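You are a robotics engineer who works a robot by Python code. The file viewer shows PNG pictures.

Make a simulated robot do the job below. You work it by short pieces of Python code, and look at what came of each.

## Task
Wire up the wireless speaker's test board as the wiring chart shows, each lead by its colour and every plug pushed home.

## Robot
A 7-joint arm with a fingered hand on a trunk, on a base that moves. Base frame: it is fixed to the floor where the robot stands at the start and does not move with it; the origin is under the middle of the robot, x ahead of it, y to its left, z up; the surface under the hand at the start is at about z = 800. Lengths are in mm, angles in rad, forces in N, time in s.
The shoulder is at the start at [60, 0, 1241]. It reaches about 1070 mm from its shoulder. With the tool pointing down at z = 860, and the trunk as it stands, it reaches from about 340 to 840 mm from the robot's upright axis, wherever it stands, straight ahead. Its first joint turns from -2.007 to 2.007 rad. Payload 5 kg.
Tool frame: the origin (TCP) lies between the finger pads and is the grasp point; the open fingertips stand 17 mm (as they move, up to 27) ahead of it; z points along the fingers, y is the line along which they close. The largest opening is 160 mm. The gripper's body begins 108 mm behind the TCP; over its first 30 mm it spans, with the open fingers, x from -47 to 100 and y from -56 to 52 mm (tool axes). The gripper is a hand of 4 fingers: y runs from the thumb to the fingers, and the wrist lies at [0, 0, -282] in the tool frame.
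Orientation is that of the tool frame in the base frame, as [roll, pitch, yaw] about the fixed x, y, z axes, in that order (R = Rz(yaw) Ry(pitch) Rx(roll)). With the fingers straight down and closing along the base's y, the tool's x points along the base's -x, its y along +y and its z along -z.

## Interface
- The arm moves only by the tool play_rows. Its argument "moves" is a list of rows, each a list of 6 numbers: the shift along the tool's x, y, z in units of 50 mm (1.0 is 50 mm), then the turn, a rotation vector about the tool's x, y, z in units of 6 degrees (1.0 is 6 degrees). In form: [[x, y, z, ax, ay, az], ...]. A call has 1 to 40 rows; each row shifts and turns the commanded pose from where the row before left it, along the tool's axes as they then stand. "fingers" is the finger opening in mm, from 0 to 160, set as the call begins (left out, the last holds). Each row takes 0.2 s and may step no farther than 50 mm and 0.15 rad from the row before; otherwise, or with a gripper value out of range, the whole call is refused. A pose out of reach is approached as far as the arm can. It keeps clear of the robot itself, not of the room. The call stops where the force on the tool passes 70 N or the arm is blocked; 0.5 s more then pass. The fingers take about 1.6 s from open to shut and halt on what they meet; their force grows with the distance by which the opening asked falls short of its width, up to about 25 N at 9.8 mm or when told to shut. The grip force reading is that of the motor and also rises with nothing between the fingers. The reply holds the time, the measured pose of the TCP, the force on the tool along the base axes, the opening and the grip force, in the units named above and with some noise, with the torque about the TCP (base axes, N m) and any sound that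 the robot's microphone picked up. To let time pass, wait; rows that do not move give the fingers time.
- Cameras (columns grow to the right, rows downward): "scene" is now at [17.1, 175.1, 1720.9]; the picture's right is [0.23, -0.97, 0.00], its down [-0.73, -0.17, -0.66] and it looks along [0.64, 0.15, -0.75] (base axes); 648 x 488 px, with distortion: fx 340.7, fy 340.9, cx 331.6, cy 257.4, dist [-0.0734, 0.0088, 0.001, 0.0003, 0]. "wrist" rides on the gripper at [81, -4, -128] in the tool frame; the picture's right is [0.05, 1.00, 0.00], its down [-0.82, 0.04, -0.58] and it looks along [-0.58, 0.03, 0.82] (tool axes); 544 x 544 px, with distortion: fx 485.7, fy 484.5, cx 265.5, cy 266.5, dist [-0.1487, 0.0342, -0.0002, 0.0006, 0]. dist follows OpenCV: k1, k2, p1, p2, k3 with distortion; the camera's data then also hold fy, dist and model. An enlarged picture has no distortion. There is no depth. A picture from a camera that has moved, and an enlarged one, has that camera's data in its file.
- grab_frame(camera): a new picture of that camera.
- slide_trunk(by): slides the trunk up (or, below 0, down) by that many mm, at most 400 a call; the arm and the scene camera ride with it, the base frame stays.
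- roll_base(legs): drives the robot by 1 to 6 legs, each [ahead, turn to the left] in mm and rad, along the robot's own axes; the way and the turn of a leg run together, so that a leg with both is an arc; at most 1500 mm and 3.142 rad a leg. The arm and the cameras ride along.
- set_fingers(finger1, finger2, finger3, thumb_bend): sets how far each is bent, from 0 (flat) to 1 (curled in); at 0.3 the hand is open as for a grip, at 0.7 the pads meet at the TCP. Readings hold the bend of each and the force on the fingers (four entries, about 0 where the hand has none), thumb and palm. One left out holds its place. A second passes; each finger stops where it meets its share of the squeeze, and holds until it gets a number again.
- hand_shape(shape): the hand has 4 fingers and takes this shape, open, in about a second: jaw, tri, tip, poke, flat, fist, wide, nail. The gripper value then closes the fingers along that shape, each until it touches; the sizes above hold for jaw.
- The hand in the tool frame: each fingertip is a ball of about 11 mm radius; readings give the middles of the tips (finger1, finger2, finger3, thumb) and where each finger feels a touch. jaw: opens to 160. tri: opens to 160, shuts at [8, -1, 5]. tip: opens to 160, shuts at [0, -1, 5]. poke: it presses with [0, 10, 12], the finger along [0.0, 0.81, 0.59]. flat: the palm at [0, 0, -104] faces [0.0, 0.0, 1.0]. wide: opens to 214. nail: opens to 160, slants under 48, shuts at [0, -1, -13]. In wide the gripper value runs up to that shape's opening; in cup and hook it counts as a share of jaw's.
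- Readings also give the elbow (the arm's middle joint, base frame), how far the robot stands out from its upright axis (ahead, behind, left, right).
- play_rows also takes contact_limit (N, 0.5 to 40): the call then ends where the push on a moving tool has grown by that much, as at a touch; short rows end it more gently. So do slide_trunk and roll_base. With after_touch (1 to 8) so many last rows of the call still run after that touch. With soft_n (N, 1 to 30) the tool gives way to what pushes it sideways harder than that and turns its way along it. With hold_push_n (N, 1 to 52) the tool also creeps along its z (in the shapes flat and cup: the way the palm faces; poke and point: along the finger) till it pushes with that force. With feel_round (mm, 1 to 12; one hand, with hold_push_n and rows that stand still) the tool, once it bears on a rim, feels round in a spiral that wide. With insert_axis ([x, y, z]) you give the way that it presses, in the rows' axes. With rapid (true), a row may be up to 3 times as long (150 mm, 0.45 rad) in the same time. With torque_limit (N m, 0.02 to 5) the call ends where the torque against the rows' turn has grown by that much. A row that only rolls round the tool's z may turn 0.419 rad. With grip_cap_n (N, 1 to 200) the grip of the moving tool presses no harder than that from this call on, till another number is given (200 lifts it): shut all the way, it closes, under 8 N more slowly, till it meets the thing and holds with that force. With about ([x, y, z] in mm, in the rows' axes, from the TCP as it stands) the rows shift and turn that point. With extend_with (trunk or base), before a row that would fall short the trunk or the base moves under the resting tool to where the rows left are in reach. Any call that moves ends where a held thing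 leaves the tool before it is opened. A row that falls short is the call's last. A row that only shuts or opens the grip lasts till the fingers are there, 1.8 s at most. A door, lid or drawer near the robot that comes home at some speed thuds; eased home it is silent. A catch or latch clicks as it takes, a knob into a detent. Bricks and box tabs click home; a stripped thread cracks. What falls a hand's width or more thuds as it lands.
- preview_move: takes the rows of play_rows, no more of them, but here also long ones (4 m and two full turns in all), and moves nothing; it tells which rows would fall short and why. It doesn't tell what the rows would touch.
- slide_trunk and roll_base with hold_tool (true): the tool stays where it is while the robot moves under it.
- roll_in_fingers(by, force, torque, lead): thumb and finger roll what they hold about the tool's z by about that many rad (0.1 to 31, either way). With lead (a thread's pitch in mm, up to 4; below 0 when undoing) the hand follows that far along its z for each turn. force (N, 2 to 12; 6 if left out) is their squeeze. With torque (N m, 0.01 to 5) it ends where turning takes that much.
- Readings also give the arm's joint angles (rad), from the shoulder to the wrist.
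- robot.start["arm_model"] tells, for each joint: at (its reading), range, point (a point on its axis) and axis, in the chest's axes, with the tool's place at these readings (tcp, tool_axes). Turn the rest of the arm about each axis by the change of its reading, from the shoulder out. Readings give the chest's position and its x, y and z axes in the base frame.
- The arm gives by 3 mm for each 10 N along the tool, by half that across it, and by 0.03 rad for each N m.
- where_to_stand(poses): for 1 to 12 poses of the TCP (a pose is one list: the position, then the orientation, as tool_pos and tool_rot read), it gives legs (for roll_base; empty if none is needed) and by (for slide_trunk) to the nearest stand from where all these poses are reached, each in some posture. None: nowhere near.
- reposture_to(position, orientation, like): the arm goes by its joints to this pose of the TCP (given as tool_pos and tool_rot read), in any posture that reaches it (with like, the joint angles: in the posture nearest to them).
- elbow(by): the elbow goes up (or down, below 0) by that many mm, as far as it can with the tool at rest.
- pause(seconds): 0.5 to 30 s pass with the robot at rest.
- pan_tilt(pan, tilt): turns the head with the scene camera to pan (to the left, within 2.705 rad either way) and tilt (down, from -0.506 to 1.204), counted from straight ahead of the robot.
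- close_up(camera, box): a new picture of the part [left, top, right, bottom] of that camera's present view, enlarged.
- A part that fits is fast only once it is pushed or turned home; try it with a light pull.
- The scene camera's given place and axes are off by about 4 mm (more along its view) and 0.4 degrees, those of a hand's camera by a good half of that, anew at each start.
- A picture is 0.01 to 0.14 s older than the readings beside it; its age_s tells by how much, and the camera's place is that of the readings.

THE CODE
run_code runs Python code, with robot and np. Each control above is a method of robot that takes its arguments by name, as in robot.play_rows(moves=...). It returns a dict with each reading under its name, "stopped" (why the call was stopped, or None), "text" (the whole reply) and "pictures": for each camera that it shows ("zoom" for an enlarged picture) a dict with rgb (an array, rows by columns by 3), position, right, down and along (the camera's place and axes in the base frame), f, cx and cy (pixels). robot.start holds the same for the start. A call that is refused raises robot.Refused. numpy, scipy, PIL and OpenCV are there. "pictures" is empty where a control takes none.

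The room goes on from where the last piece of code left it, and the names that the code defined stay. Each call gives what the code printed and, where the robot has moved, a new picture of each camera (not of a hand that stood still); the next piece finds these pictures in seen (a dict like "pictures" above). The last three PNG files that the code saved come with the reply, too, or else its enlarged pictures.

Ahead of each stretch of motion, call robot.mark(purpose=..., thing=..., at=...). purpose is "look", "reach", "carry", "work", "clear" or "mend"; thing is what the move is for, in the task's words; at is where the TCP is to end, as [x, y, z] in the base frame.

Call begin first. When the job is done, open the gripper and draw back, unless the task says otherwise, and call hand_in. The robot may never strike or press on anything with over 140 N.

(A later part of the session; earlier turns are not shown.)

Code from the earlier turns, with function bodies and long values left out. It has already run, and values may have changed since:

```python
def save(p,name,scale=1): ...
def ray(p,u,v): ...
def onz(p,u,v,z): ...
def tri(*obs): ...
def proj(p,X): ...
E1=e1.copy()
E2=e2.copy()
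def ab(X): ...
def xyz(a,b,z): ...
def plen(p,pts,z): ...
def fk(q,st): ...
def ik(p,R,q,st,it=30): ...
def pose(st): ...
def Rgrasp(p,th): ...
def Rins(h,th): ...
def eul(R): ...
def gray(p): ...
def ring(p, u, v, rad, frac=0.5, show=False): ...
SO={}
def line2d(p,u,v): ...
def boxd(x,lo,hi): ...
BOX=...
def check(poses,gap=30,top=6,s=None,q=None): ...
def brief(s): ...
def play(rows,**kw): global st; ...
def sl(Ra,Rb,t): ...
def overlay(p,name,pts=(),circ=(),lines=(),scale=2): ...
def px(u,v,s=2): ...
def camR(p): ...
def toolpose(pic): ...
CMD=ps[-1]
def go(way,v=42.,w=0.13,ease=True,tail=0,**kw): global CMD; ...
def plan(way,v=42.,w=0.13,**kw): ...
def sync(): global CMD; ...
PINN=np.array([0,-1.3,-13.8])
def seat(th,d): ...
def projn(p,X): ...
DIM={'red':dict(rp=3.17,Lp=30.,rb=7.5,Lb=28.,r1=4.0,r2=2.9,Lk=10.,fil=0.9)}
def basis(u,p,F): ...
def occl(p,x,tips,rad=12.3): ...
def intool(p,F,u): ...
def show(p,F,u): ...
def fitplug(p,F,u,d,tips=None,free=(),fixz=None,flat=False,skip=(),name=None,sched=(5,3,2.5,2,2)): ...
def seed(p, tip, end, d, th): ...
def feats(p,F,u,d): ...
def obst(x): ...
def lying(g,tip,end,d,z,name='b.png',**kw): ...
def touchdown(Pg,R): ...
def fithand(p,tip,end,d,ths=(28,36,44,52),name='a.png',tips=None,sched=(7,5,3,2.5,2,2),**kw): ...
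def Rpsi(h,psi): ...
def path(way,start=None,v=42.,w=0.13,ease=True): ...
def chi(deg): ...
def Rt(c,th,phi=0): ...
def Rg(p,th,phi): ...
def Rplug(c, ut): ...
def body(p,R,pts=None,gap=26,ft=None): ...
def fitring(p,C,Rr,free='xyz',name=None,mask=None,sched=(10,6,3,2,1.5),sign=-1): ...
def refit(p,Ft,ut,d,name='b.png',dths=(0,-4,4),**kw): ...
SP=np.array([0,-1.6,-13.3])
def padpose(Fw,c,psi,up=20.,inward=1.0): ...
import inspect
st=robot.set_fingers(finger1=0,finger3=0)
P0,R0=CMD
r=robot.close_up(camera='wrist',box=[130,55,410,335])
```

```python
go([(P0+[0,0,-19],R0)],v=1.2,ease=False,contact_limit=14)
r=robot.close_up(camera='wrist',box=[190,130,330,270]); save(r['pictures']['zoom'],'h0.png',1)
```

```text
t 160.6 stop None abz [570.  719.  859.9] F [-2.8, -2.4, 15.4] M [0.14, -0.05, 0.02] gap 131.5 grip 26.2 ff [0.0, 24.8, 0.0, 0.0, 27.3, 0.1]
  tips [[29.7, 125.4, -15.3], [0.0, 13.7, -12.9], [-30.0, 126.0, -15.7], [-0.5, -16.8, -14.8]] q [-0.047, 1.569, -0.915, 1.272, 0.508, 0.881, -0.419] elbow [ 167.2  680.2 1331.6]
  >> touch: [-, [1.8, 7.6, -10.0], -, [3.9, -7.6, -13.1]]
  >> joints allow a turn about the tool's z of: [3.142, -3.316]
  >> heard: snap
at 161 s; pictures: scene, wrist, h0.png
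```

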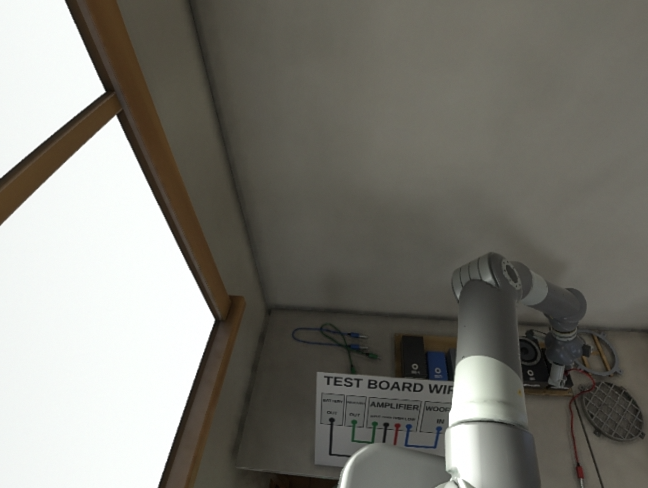

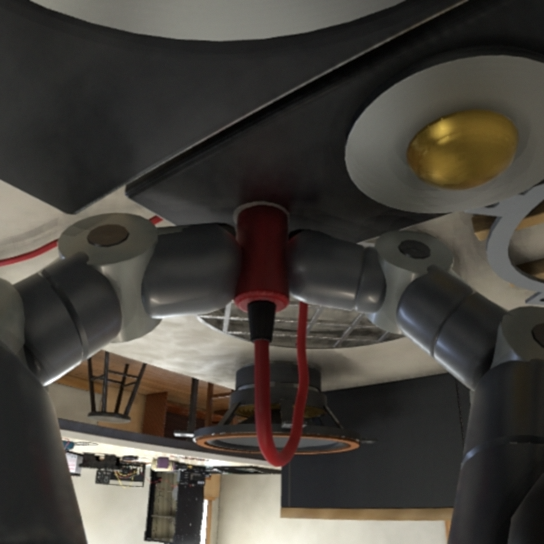

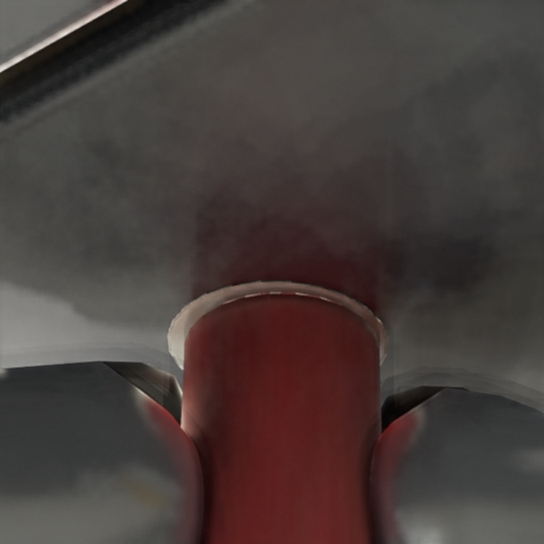

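```python
robot.mark(purpose='work',thing='red lead, light pull on the plug in TWEETER IN',at=(P0+[0,0,-12]).tolist())
go([(P0+[0,0,-11.6],R0)],v=3,ease=False,tail=2)
r=robot.close_up(camera='wrist',box=[190,130,330,270]); save(r['pictures']['zoom'],'h0.png',1)
g=robot.close_up(camera='scene',box=[500,330,648,488])['pictures']['zoom'];save(g,'h1.png',1)
print(BOX)
print(DIM,SO,PINN,SP)
```

```text
t 161.7 stop None abz [568.7 718.7 861.9] F [0.3, -2.3, 0.7] M [0.02, -0.09, -0.02] gap 131.5 grip 21.6 ff [0.0, 22.6, 0.0, 0.0, 21.0, 0.0]
  tips [[29.7, 125.4, -15.3], [0.1, 13.9, -11.5], [-30.0, 126.0, -15.7], [-0.5, -16.8, -14.8]] q [-0.049, 1.562, -0.913, 1.279, 0.508, 0.88, -0.421] elbow [ 165.8  680.1 1330.4]
  >> mean force: [0.58, -2.08, 1.11]
  >> touch: [-, [1.0, 6.9, -11.5], -, [0.4, -8.9, -15.0]]
  >> joints allow a turn about the tool's z of: [3.316, -3.316]
{'bat': ((83, 697, 800), (160, 836, 858)), 'rec': ((156, 697, 800), (224, 794, 848)), 'amp': ((234, 695, 800), (388, 799, 856)), 'fins': ((250, 754, 800), (375, 799, 866)), 'woofer': ((407, 697, 800), (519, 844, 876)), 'tweeter': ((529, 697, 800), (592, 814, 863)), 'board': ((68, 675, 800), (605, 858, 820)), 'sill': ((-400, -500, 1110), (-325, 725, 1175)), 'grille': ((622, 560, 790), (790, 730, 825)), 'driver': ((790, 440, 790), (960, 620, 900))}
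{'red': {'rp': 3.2133317785181488, 'Lp': 30.601407410450925, 'rb': 7.630187900000862, 'Lb': 28.710663406147194, 'r1': 3.842313985229801, 'r2': 2.7738285294121994, 'Lk': 10.17602002247586, 'fil': 0.9}, 'green': {'rp': 1.7520559165079292, 'Lp': 15.376572792483238, 'rb': 6.218610480359096, 'Lb': 28.25601500812699, 'r1': 4.1, 'r2': 3.0, 'Lk': 10.3, 'fil': 0.8}} {'LOW': array([793.7,  94. , 868. ]), 'HIGH': array([774.2, 123.2, 867.6]), 'POWER': array([754.7, 152.4, 867.2]), 'INPUT': array([735.2, 181.8, 866.8]), 'WOOFER': array([846.3,  16.6, 883.6]), 'TWEETER': array([912.9, -64.1, 855. ])} [  0.   -1.3 -13.8] [  0.   -1.6 -13.3]
at 162 s; pictures: scene, wrist, h0.png, h1.png
```

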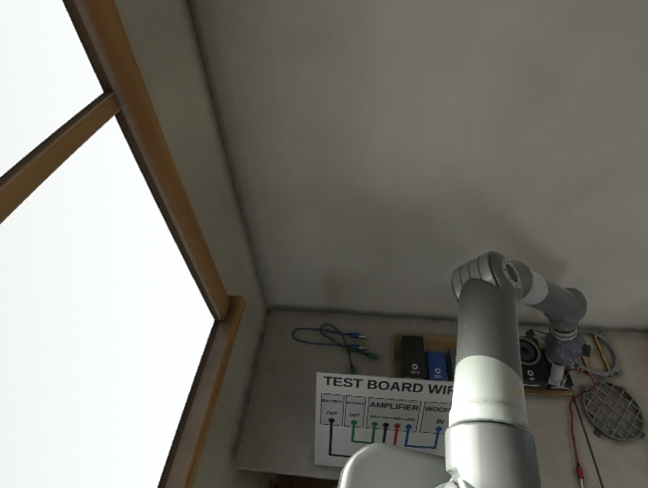

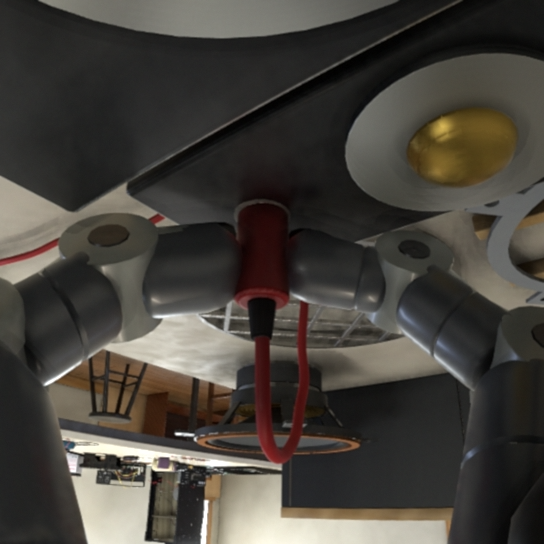

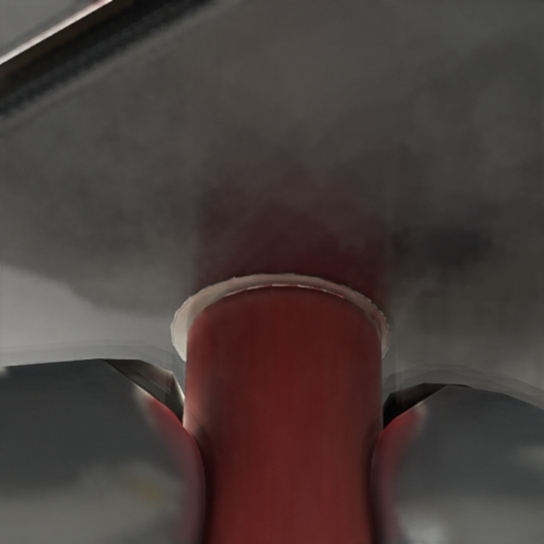

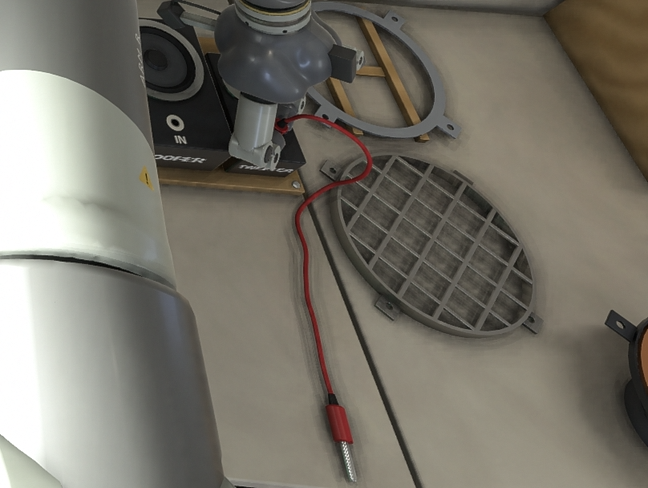

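```python
go([(P0+[0,0,-9.6],R0)],v=2,ease=False,tail=2)
r=robot.close_up(camera='wrist',box=[190,130,330,270]); save(r['pictures']['zoom'],'h0.png',1)
g=robot.close_up(camera='scene',box=[555,448,605,488])['pictures']['zoom'];save(g,'h1.png',2)
print(g['rgb'].shape)
```

```text
t 162.6 stop None abz [568.4 718.4 861.3] F [2.5, -3.2, 0.2] M [0.02, -0.08, 0.0] gap 131.6 grip 20.5 ff [0.0, 21.9, 0.0, 0.1, 19.6, 0.0]
  tips [[29.7, 125.4, -15.3], [0.1, 13.9, -11.5], [-30.0, 126.0, -15.7], [-0.5, -16.8, -14.8]] q [-0.051, 1.56, -0.913, 1.281, 0.506, 0.881, -0.421] elbow [ 165.8  678.8 1332.3]
  >> mean force: [1.31, -2.81, -0.14]
  >> touch: [-, [0.4, 6.7, -11.4], -, [0.8, -7.6, -15.9]]
  >> joints allow a turn about the tool's z of: [3.316, -3.316]
(488, 648, 3)
at 163 s; pictures: scene, wrist, h0.png, h1.png
```

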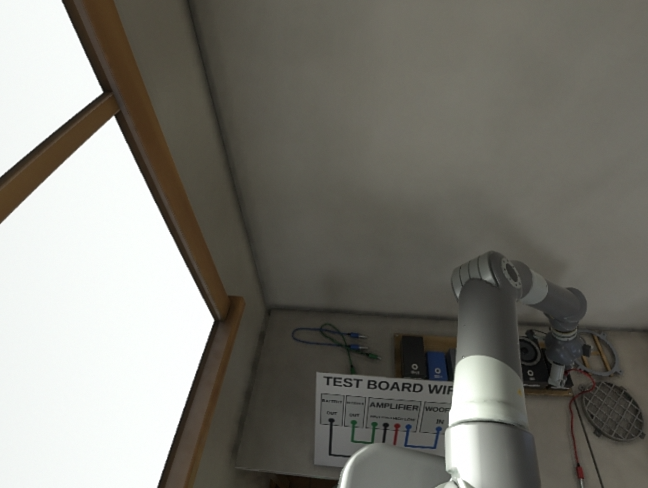

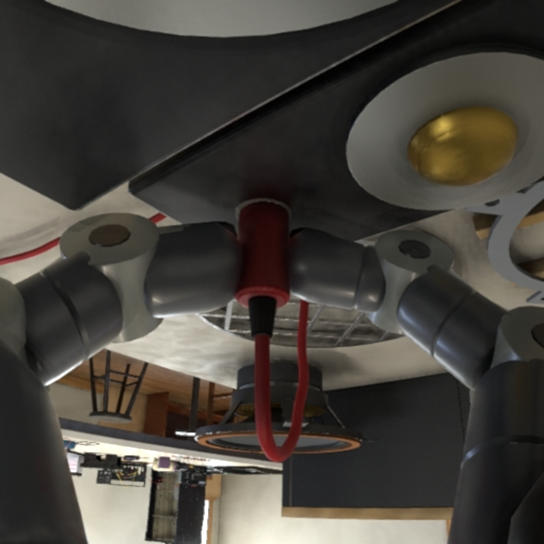

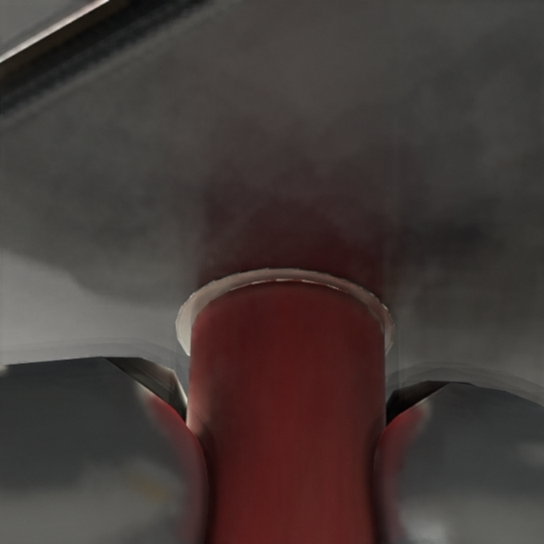

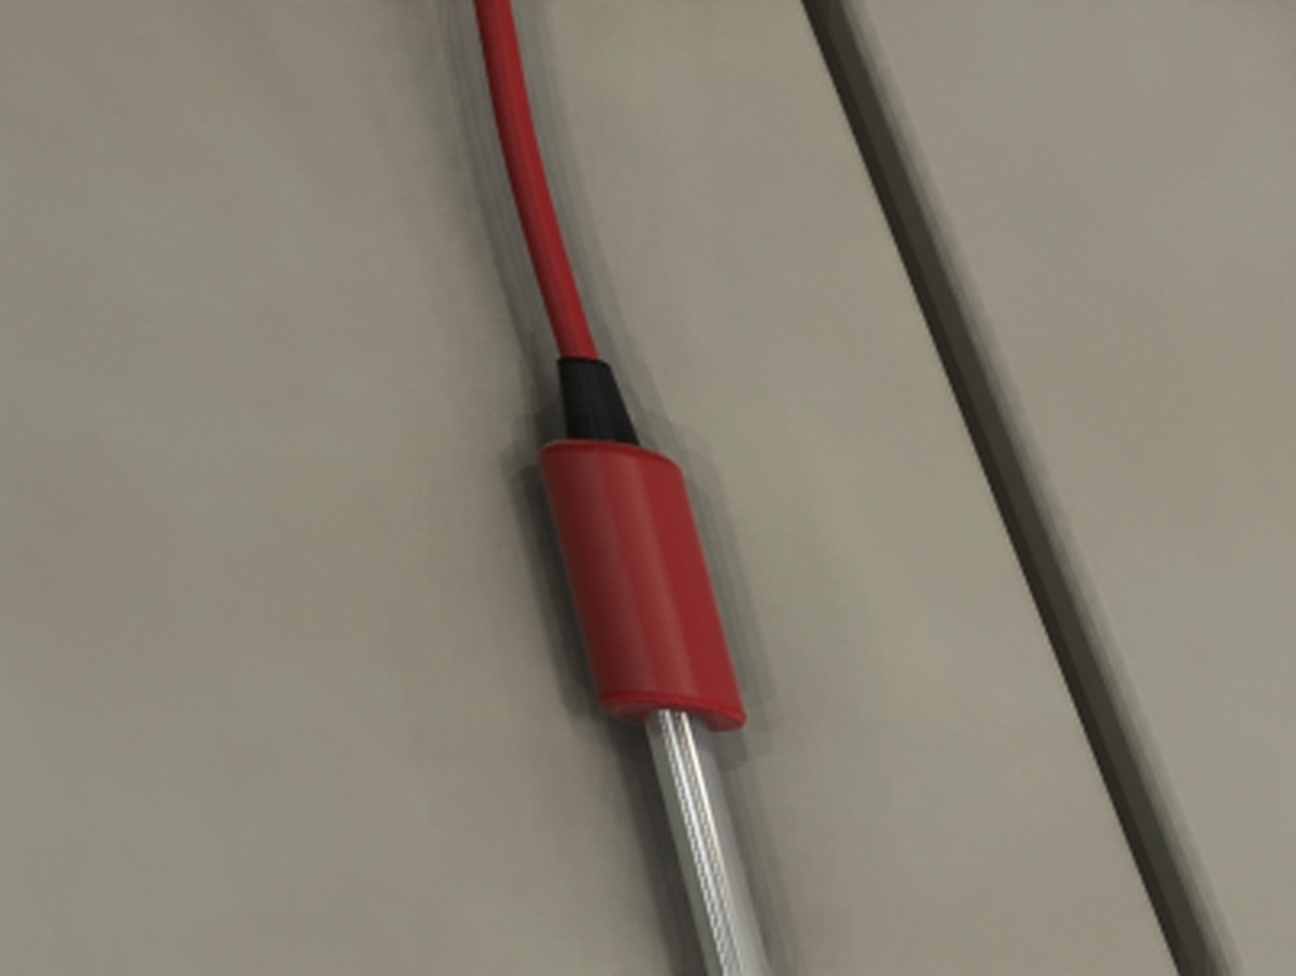

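```python
d=DIM['red']
Fq=onz(g,*px(680,715),808);e=onz(g,*px(578,358),808);u=(Fq-e)/np.linalg.norm(Fq-e)
F2,u2,_,er=fitplug(g,Fq,u,d,fixz=808,flat=True,name='b.png');print(ab(F2),er,np.degrees(np.arctan2(u2@E2,u2@E1)),np.linalg.norm(Fq-e))
c2=np.degrees(np.arctan2(u2@E2,u2@E1))%360
Rr2=Rg(u2,48,9);Pg=F2-22*u2-Rr2@seat(48,8.3);print(ab(Pg))
print(Rr2.round(2), [ (n,np.round([v@E1,v@E2,v[2]],2)) for n,v in zip('xyz',Rr2.T)])
print('now',[ (n,np.round([v@E1,v@E2,v[2]],2)) for n,v in zip('xyz',CMD[1].T)])
FT=None
sync();P1,R1=CMD
way=[(P1-R1[:,2]*25+[0,0,25],R1),(P1+[0,0,120]-R1[:,2]*30,sl(R1,Rr2,.15)),(Pg+[0,0,150]+60*E2,sl(R1,Rr2,.8)),(Pg+[0,0,45],Rr2)]
q=plan(way);check([(Pg,Rr2)],q=q)
```

```text
[570.9 458.8 808. ] (0.457, 104) -96.42615766673566 38.231292067754275
[570.8 470.6 807.3]
[[-0.5 -0.5 -0.7]
 [-0.4  0.9 -0.2]
 [ 0.7  0.2 -0.7]] [('x', array([ 0. , -0.7,  0.7])), ('y', array([-1. ,  0.1,  0.2])), ('z', array([-0.2, -0.7, -0.7]))]
now [('x', array([-0.7,  0.6, -0.5])), ('y', array([ 0.6,  0.8, -0. ])), ('z', array([ 0.4, -0.3, -0.9]))]
22 rows; ikerr 0.0001 q [0.58, 1.55, -0.4, 1.03, -0.52, 1.54, -2.83] elbow [ 368.9  576.  1323.9]
   [((9.3, 0), ('thm', 'woofer')), ((16.4, 0), ('f2', 'tweeter')), ((17.4, 0), ('th', 'woofer')), ((18.4, 0), ('th', 'tweeter')), ((20.7, 0), ('thm', 'tweeter')), ((26.0, 0), ('f1', 'tweeter'))]
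1 rows; ikerr 0.0 q [0.61, 1.67, -0.4, 0.88, -0.52, 1.57, -2.83] elbow [ 371.6  564.6 1277.1]
   [((-2.5, 0), ('thm', 'table')), ((0.8, 0), ('th', 'table')), ((2.4, 0), ('f3', 'table')), ((7.6, 0), ('f2', 'table')), ((7.8, 0), ('f3n', 'table')), ((13.8, 0), ('thk', 'table'))]
at 163 s; pictures: b.png
```

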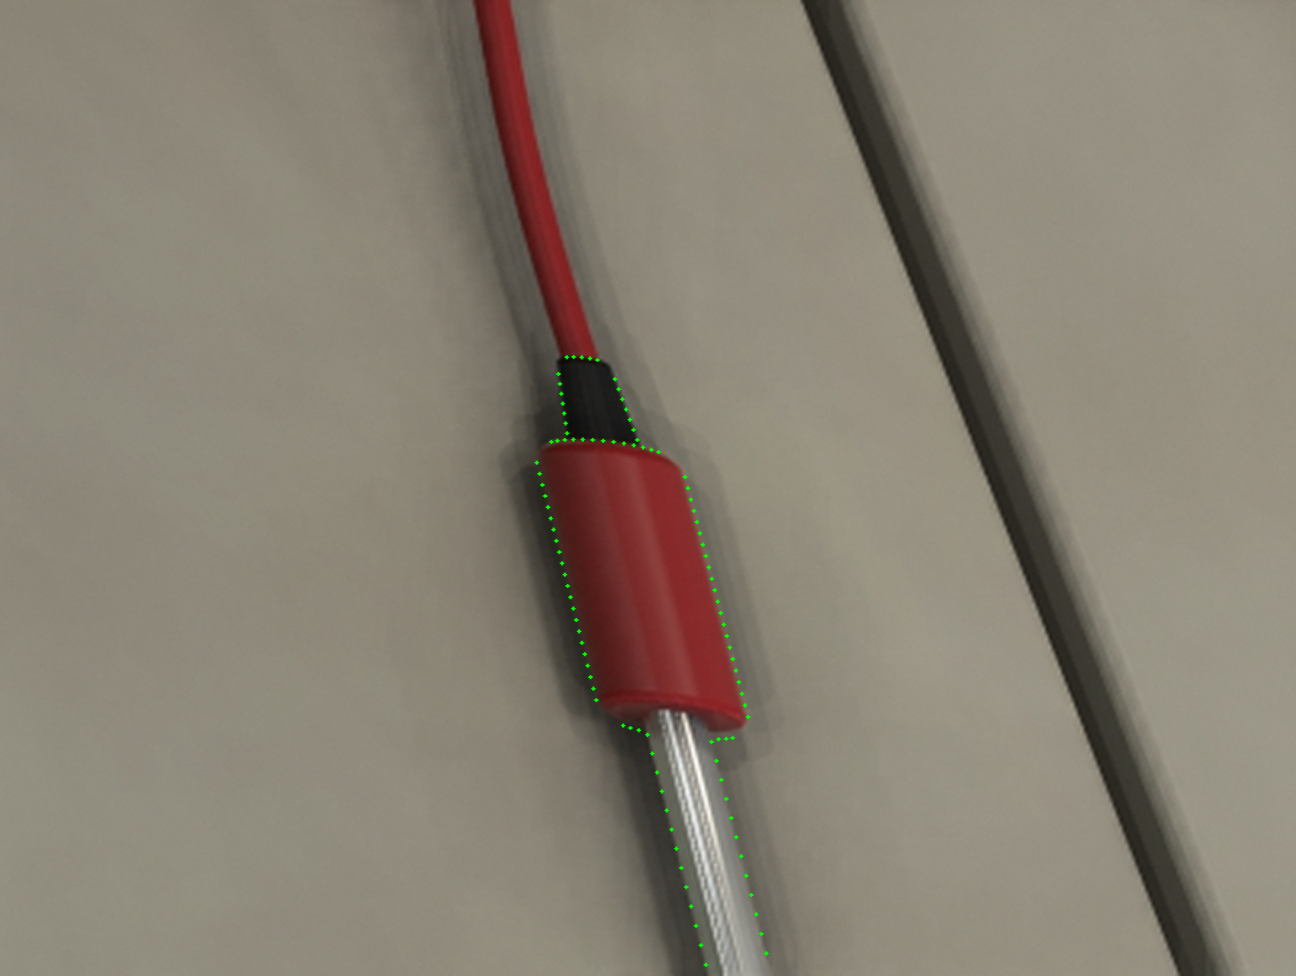

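```python
gL=robot.close_up(camera='scene',box=[285,305,405,395])['pictures']['zoom'];save(gL,'a.png',2)
print(robot.start['arm_model'])
```

```text
{'at': [0.11083, 0.42359, 0.05428, 1.83347, -0.30613, 1.03463, -1.89141], 'range': [[-1.95477, 1.95477], [-0.31416, 2.70526], [-2.56563, 2.56563], [0.03491, 2.56563], [-2.86234, 2.86234], [-2.86234, 2.86234], [-3.00197, 3.00197]], 'point': [[59.9, -0.1, -99.9], [59.9, -0.1, 0.1], [107.3, -5.4, 105.9], [253.9, -19.5, 336.6], [376.2, -26.0, 287.5], [582.9, -34.9, 118.3], [583.0, -34.9, 48.3]], 'axis': [[0.0001, 0.0001, -1.0], [0.1107, 0.9939, 0.0001], [0.4084, -0.0455, 0.9117], [0.0614, 0.9979, 0.0223], [0.7734, -0.0334, -0.633], [0.2729, 0.8218, -0.5001], [0.0003, 0.0, -1.0]], 'slides': [False, False, False, False, False, False, False], 'tcp': [583.0, -34.9, -163.4], 'tool_axes': [[-1.0, -0.0002, -0.0003], [-0.0002, 1.0, 0.0], [0.0003, 0.0, -1.0]]}
at 163 s; pictures: a.png
```

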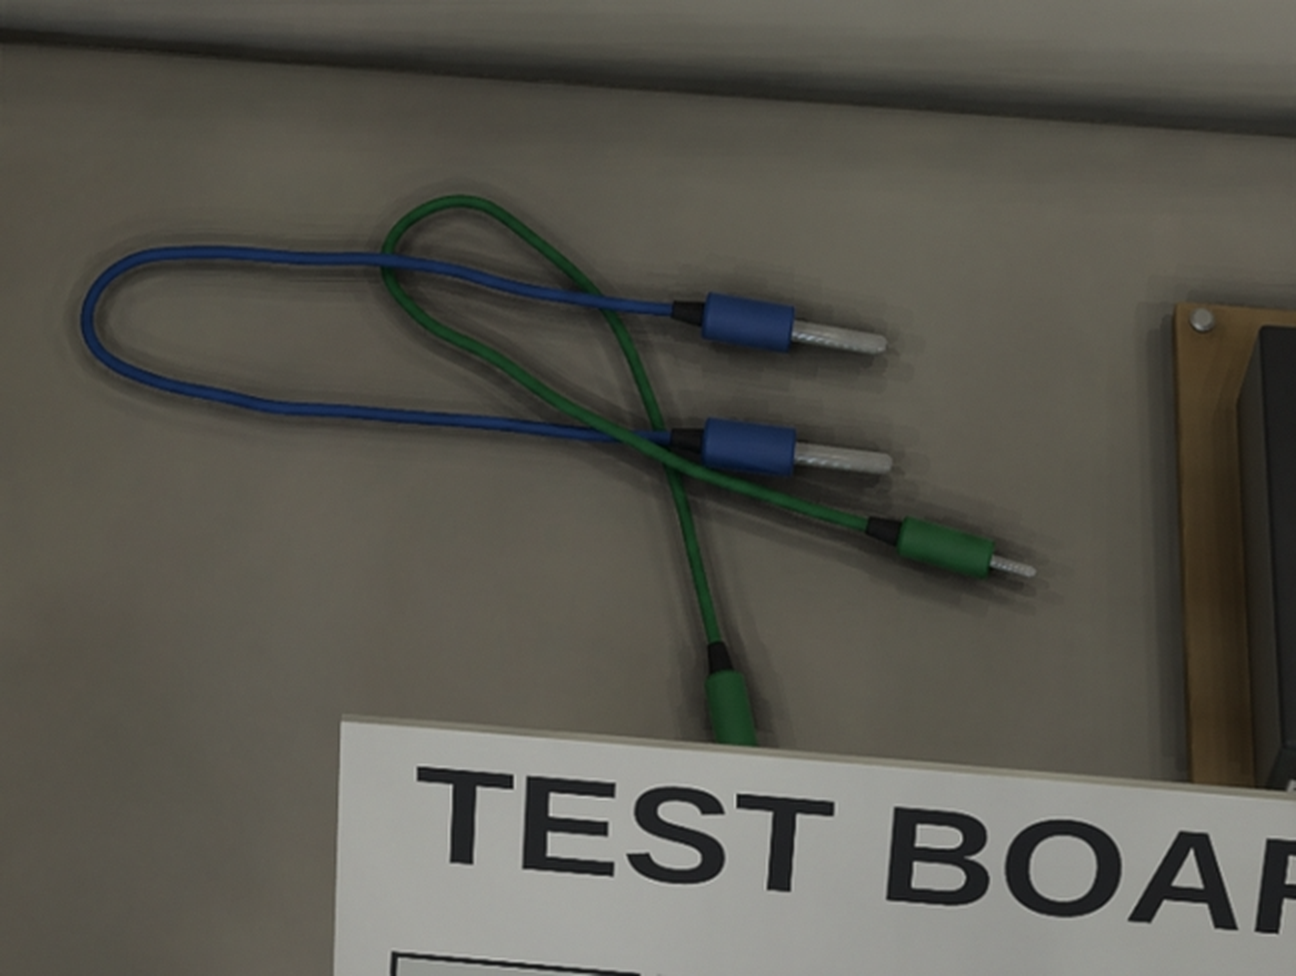

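```python
Fb1,ub1=lying(gL,(887,345),(673,311),DIM['red'],808)
Fb2,ub2=lying(gL,(891,463),(673,439),DIM['red'],808,name='c.png')
Fg1,ug1=lying(gL,(1035,572),(868,527),DIM['green'],806.5,name='c.png')
print('GR',ab(onz(gL,*px(717,645),806)),ab(onz(gL,*px(737,745),806)))
cb=np.degrees(np.arctan2(ub1@E2,ub1@E1))%360;print(cb)
R6=Rt(cb,0,4);Pg=Fb1-21*ub1-R6@seat(0,5);print(ab(Pg),'f1',ab(Pg+R6@[30,124,-14]),'f3',ab(Pg+R6@[-30,124,-14]))
sync();P1,R1=CMD
way=[(P1-R1[:,2]*22+[0,0,20],R1),(xyz(500,745,990),Rt(160,-15)),(xyz(330,770,1040),Rt(215,0)),(xyz(130,800,1020),Rt(285,0)),(xyz(-30,828,930),Rt(340,0,3)),(Pg+[0,0,55],R6)]
q=plan(way);check([(Pg,R6)],q=q)
print(robot.preview_move(moves=path(way,start=CMD)[0][:40])['text'])
```

```text
len 67.6/69.5 (0.471, 115) [-40.8 838.7 808. ] yaw -61.6
len 66.8/69.5 (0.53, 126) [-39.2 797.2 808. ] yaw -58.2
len 51.1/53.9 (0.449, 114) [ 21.3 768.4 806.5] yaw -68.0
GR [-59.2 734.5 806. ] [-51.8 704.8 806. ]
354.58867277917045
[-61.9 838.7 799.3] f1 [-43.6 713.7 821.9] f3 [-103.4  719.4  821.9]
33 rows; ikerr 0.0001 q [-0.32, 1.17, 0.13, 1.51, -0.36, 0.63, -2.8] elbow [  28.7  661.2 1466.1]
   [((10.4, 0), ('thm', 'woofer')), ((16.7, 0), ('f2', 'tweeter')), ((18.7, 0), ('th', 'tweeter')), ((18.9, 0), ('th', 'woofer')), ((19.3, 32), ('thk', 'back')), ((20.8, 32), ('fore', 'back'))]
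1 rows; ikerr 0.0001 q [-0.33, 1.3, 0.13, 1.41, -0.36, 0.59, -2.79] elbow [  24.1  671.9 1418.5]
   [((-0.3, 0), ('thm', 'table')), ((-0.1, 0), ('th', 'table')), ((1.5, 0), ('f2', 'table')), ((10.4, 0), ('f1', 'table')), ((10.4, 0), ('f3', 'table')), ((15.0, 0), ('f2m', 'table'))]
every row is in reach
fingertips at the last pose, as now bent (base frame): [[570.0, 436.0, 880.0], [654.0, 515.0, 868.0], [542.0, 489.0, 880.0], [682.0, 530.0, 869.0]]
at 163 s; pictures: scene, wrist, b.png, c.png
```

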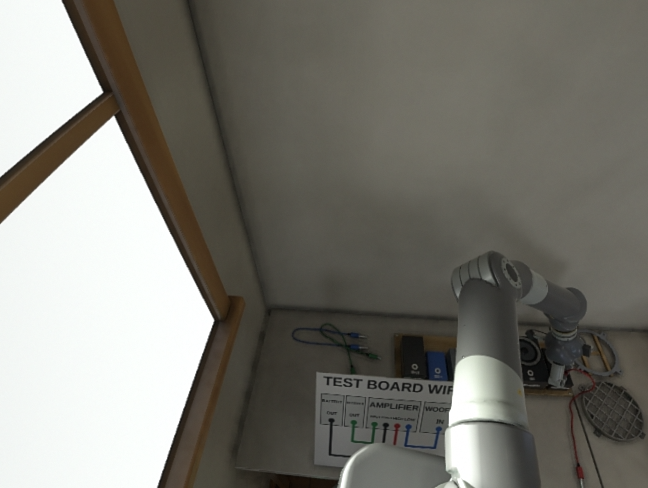

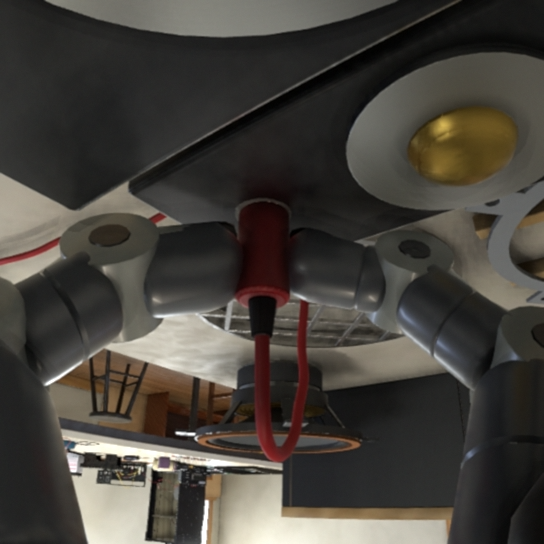

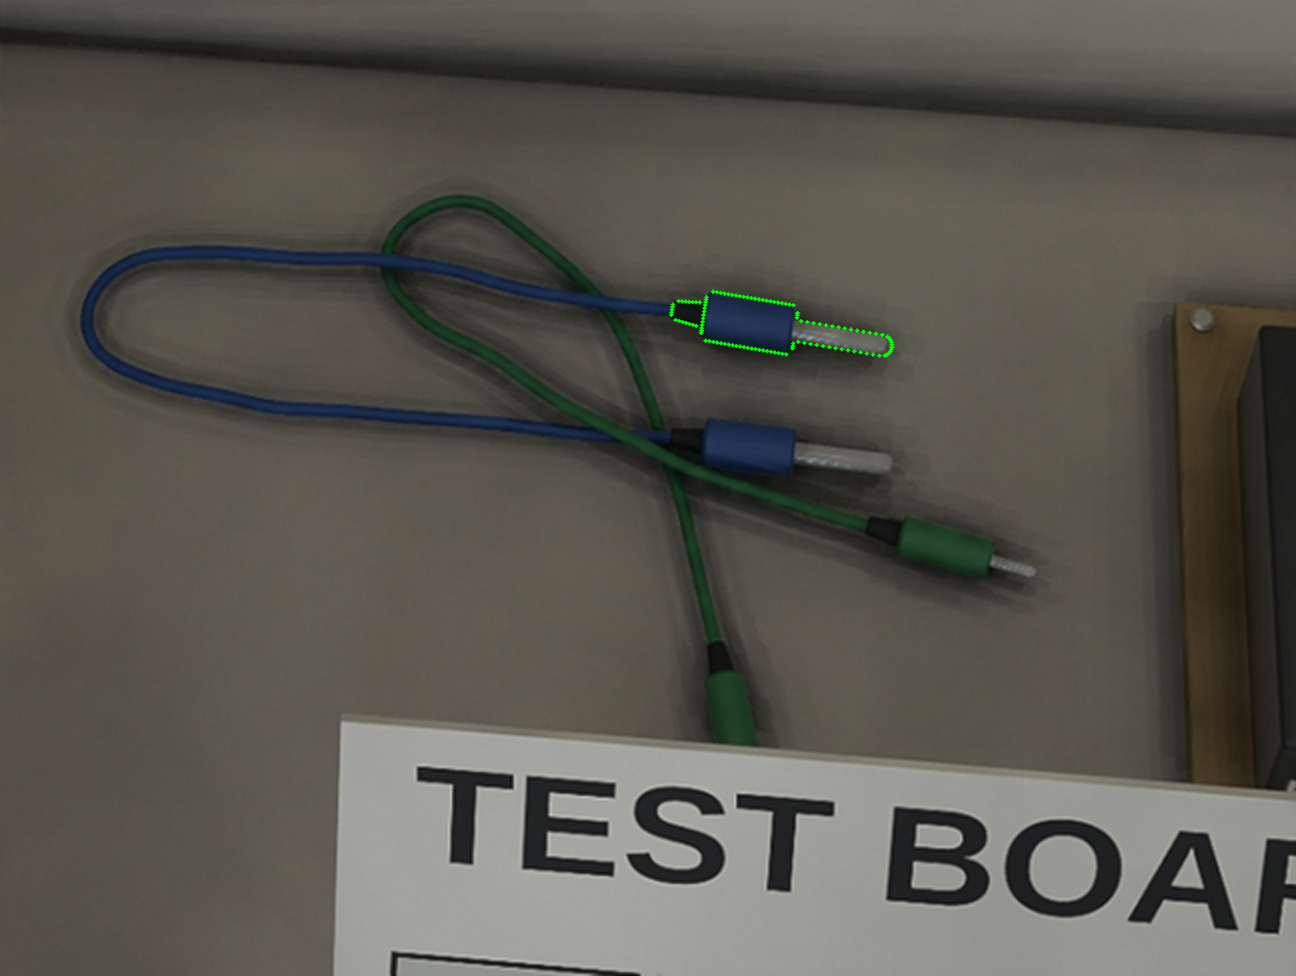

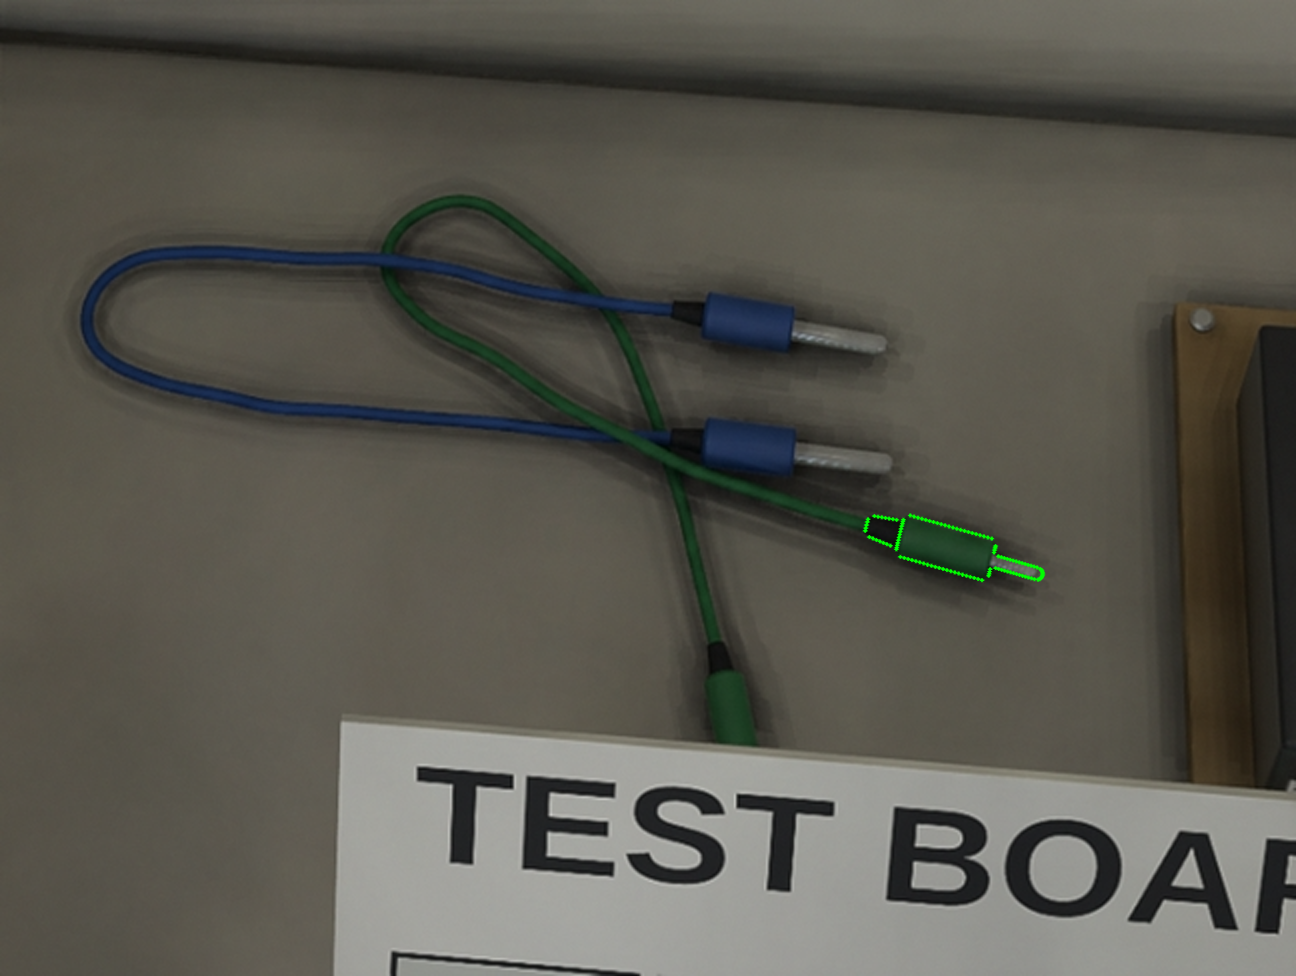

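```python
R6=Rt(cb+3,8,4);Pg=Fb1-21*ub1-R6@seat(8,5.5)
Pc=P1-R1[:,2]*30+[0,0,25]
robot.mark(purpose='clear',thing='red lead, plug in TWEETER IN',at=Pc.tolist())
play([[0]*6],fingers=24)
sync();go([(Pc,R1)],v=22)
way=[(xyz(500,745,990),Rt(160,-15)),(xyz(330,770,1040),Rt(215,0)),(xyz(130,795,1020),Rt(285,0)),(xyz(-30,822,930),Rt(340,5,3)),(Pg+[0,0,55]-4*E2,R6)]
q=plan(way)
robot.mark(purpose='reach',thing='blue lead, first plug',at=Pg.tolist())
go(way,fingers=21)
g=robot.close_up(camera='wrist',box=[135,30,405,300])['pictures']['zoom'];save(g,'a.png',2)
gs=robot.close_up(camera='scene',box=[450,330,648,488])['pictures']['zoom'];save(gs,'c.png',2)
```

```text
t 163.8 stop None abz [567.  719.7 862.6] F [-0.9, 0.2, -0.8] M [0.05, 0.04, -0.03] gap 22.5 grip 0.0 ff [0.0, 0.0, 0.0, 0.1, 0.1, 0.1]
  tips [[30.1, 125.7, -15.0], [0.3, 23.4, -12.2], [-30.4, 125.8, -14.5], [0.3, -24.3, -14.0]] q [-0.052, 1.559, -0.915, 1.283, 0.503, 0.885, -0.421] elbow [ 165.   677.8 1335.5]
  >> mean force: [0.46, -0.76, -1.16]
  >> joints allow a turn about the tool's z of: [3.316, -3.316]
t 165.1 stop None abz [560.  730.2 912. ] F [0.0, -0.4, -0.3] M [0.01, -0.02, 0.01] gap 22.7 grip 0.0 ff [0.0, 0.0, 0.1, 0.0, 0.0, 0.1]
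  tips [[30.1, 125.7, -15.0], [0.3, 23.4, -12.2], [-30.4, 125.8, -14.5], [0.3, -24.3, -14.0]] q [-0.098, 1.473, -0.951, 1.344, 0.471, 0.942, -0.461] elbow [ 148.3  681.1 1365.1]
  >> joints allow a turn about the tool's z of: [3.665, -3.316]
32 rows; ikerr 0.0001 q [-0.45, 1.18, 0.04, 1.47, -0.43, 0.72, -2.76] elbow [ -16.3  650.2 1460.6]
   [((22.9, 31), ('thk', 'back')), ((23.3, 31), ('fore', 'back')), ((32.3, 9), ('f3n', 'back')), ((33.1, 31), ('thb', 'back')), ((36.1, 9), ('f3', 'back')), ((37.1, 31), ('palm', 'back'))]
t 171.9 stop None abz [-59.3 838.9 853.3] F [-1.4, -0.4, -0.7] M [0.0, 0.01, -0.02] gap 21.7 grip 0.0 ff [0.0, 0.0, 0.0, 0.0, 0.0, 0.0]
  tips [[30.1, 125.7, -15.0], [0.1, 20.6, -11.5], [-30.4, 125.8, -14.5], [-0.7, -23.2, -13.9]] q [-0.454, 1.199, 0.033, 1.443, -0.426, 0.735, -2.761] elbow [ -15.5  652.3 1455.2]
  >> joints allow a turn about the tool's z of: [6.283, -0.524]
at 172 s; pictures: scene, wrist, a.png, c.png
```

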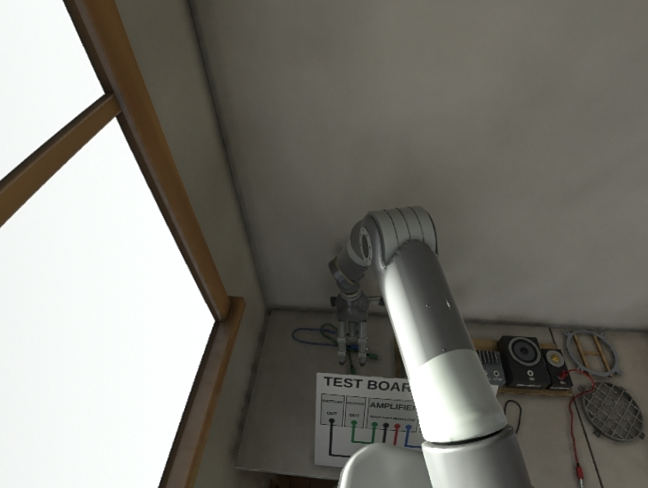

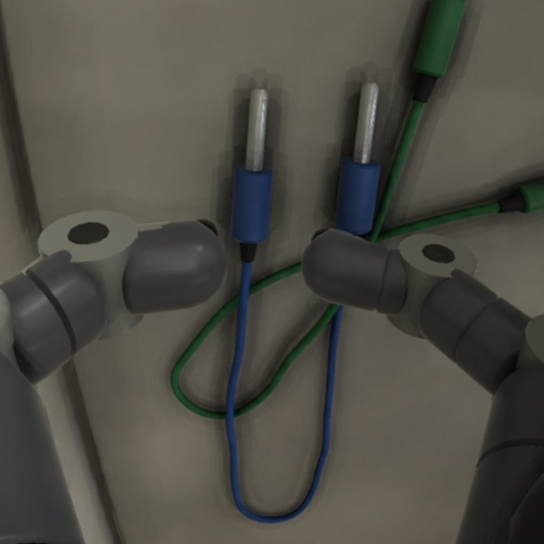

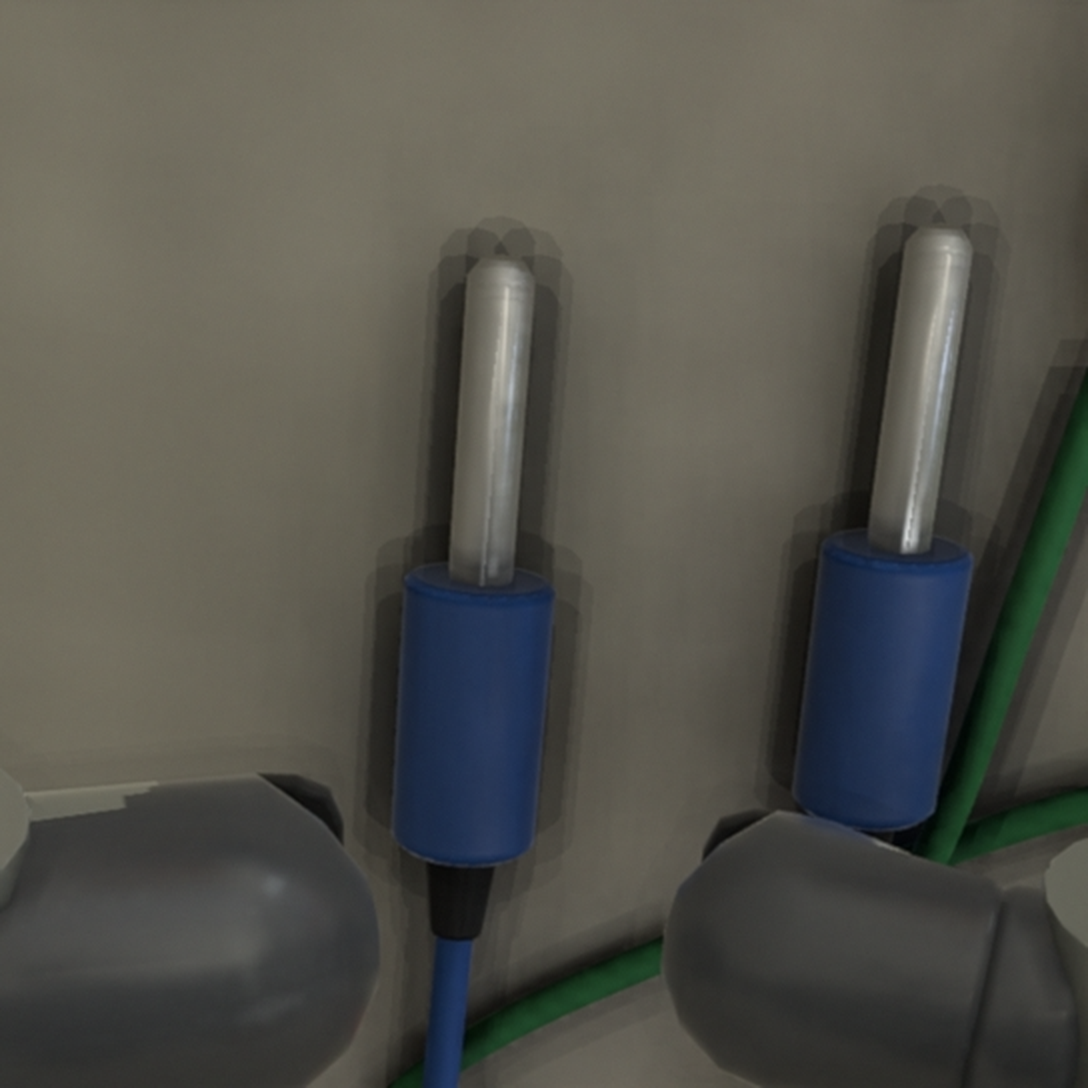

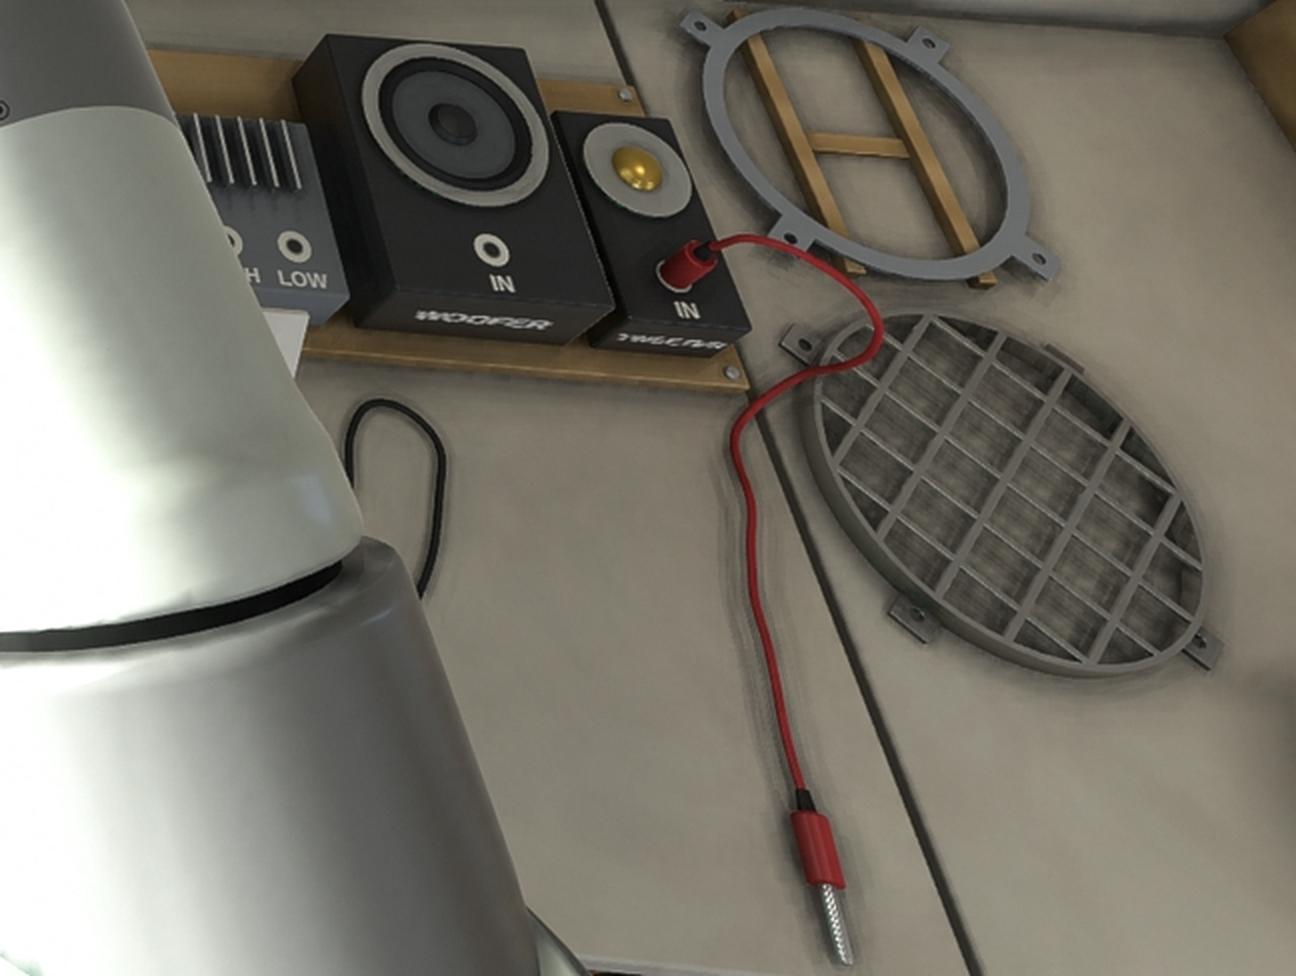

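```python
Fb1,ub1=lying(g,(503,257),(452,938),DIM['red'],808)
Fb2,ub2=lying(g,(940,226),(853,895),DIM['red'],808,name='c.png')
w=seen['wrist'];print('GR boot end',ab(onz(w,499,206,806)),'body',ab(onz(w,540,196,806)),'GL',ab(onz(w,420,100,806)))
cb=np.degrees(np.arctan2(ub1@E2,ub1@E1))%360;print(cb)
R6=Rt(cb+2,8,4);Pg=Fb1-20*ub1-R6@seat(8,5.5);print(ab(Pg),'f1',ab(Pg+R6@[30,124,-14]),'f3',ab(Pg+R6@[-30,124,-14]),'f2m',ab(Pg+R6@[0,41,-25]))
check([(Pg,R6)],gap=21,top=9)
```

```text
len 70.6/69.5 (0.23, 121) [-49.3 839.3 808. ] yaw -60.6
len 69.2/69.5 (0.37, 119) [-46.7 797.  808. ] yaw -58.7
GR boot end [-67.3 732.2 806. ] body [-62.8 712.9 806. ] GL [-23.2 774.8 806. ]
355.5631114386429
[-67.4 838.9 799.9] f1 [-44.9 715.3 826.6] f3 [-104.2  717.3  818.3] f2m [-72.5 799.9 827.5]
1 rows; ikerr 0.0001 q [-0.47, 1.32, 0.03, 1.35, -0.42, 0.7, -2.74] elbow [ -25.7  661.  1410.1]
   [((0.5, 0), ('thm', 'table')), ((0.7, 0), ('th', 'table')), ((1.7, 0), ('f2', 'table')), ((6.8, 0), ('f3', 'table')), ((14.6, 0), ('f3n', 'table')), ((15.0, 0), ('f2m', 'table')), ((15.1, 0), ('f1', 'table')), ((18.8, 0), ('thk', 'back')), ((19.1, 0), ('fore', 'back'))]
at 172 s; pictures: b.png, c.png
```

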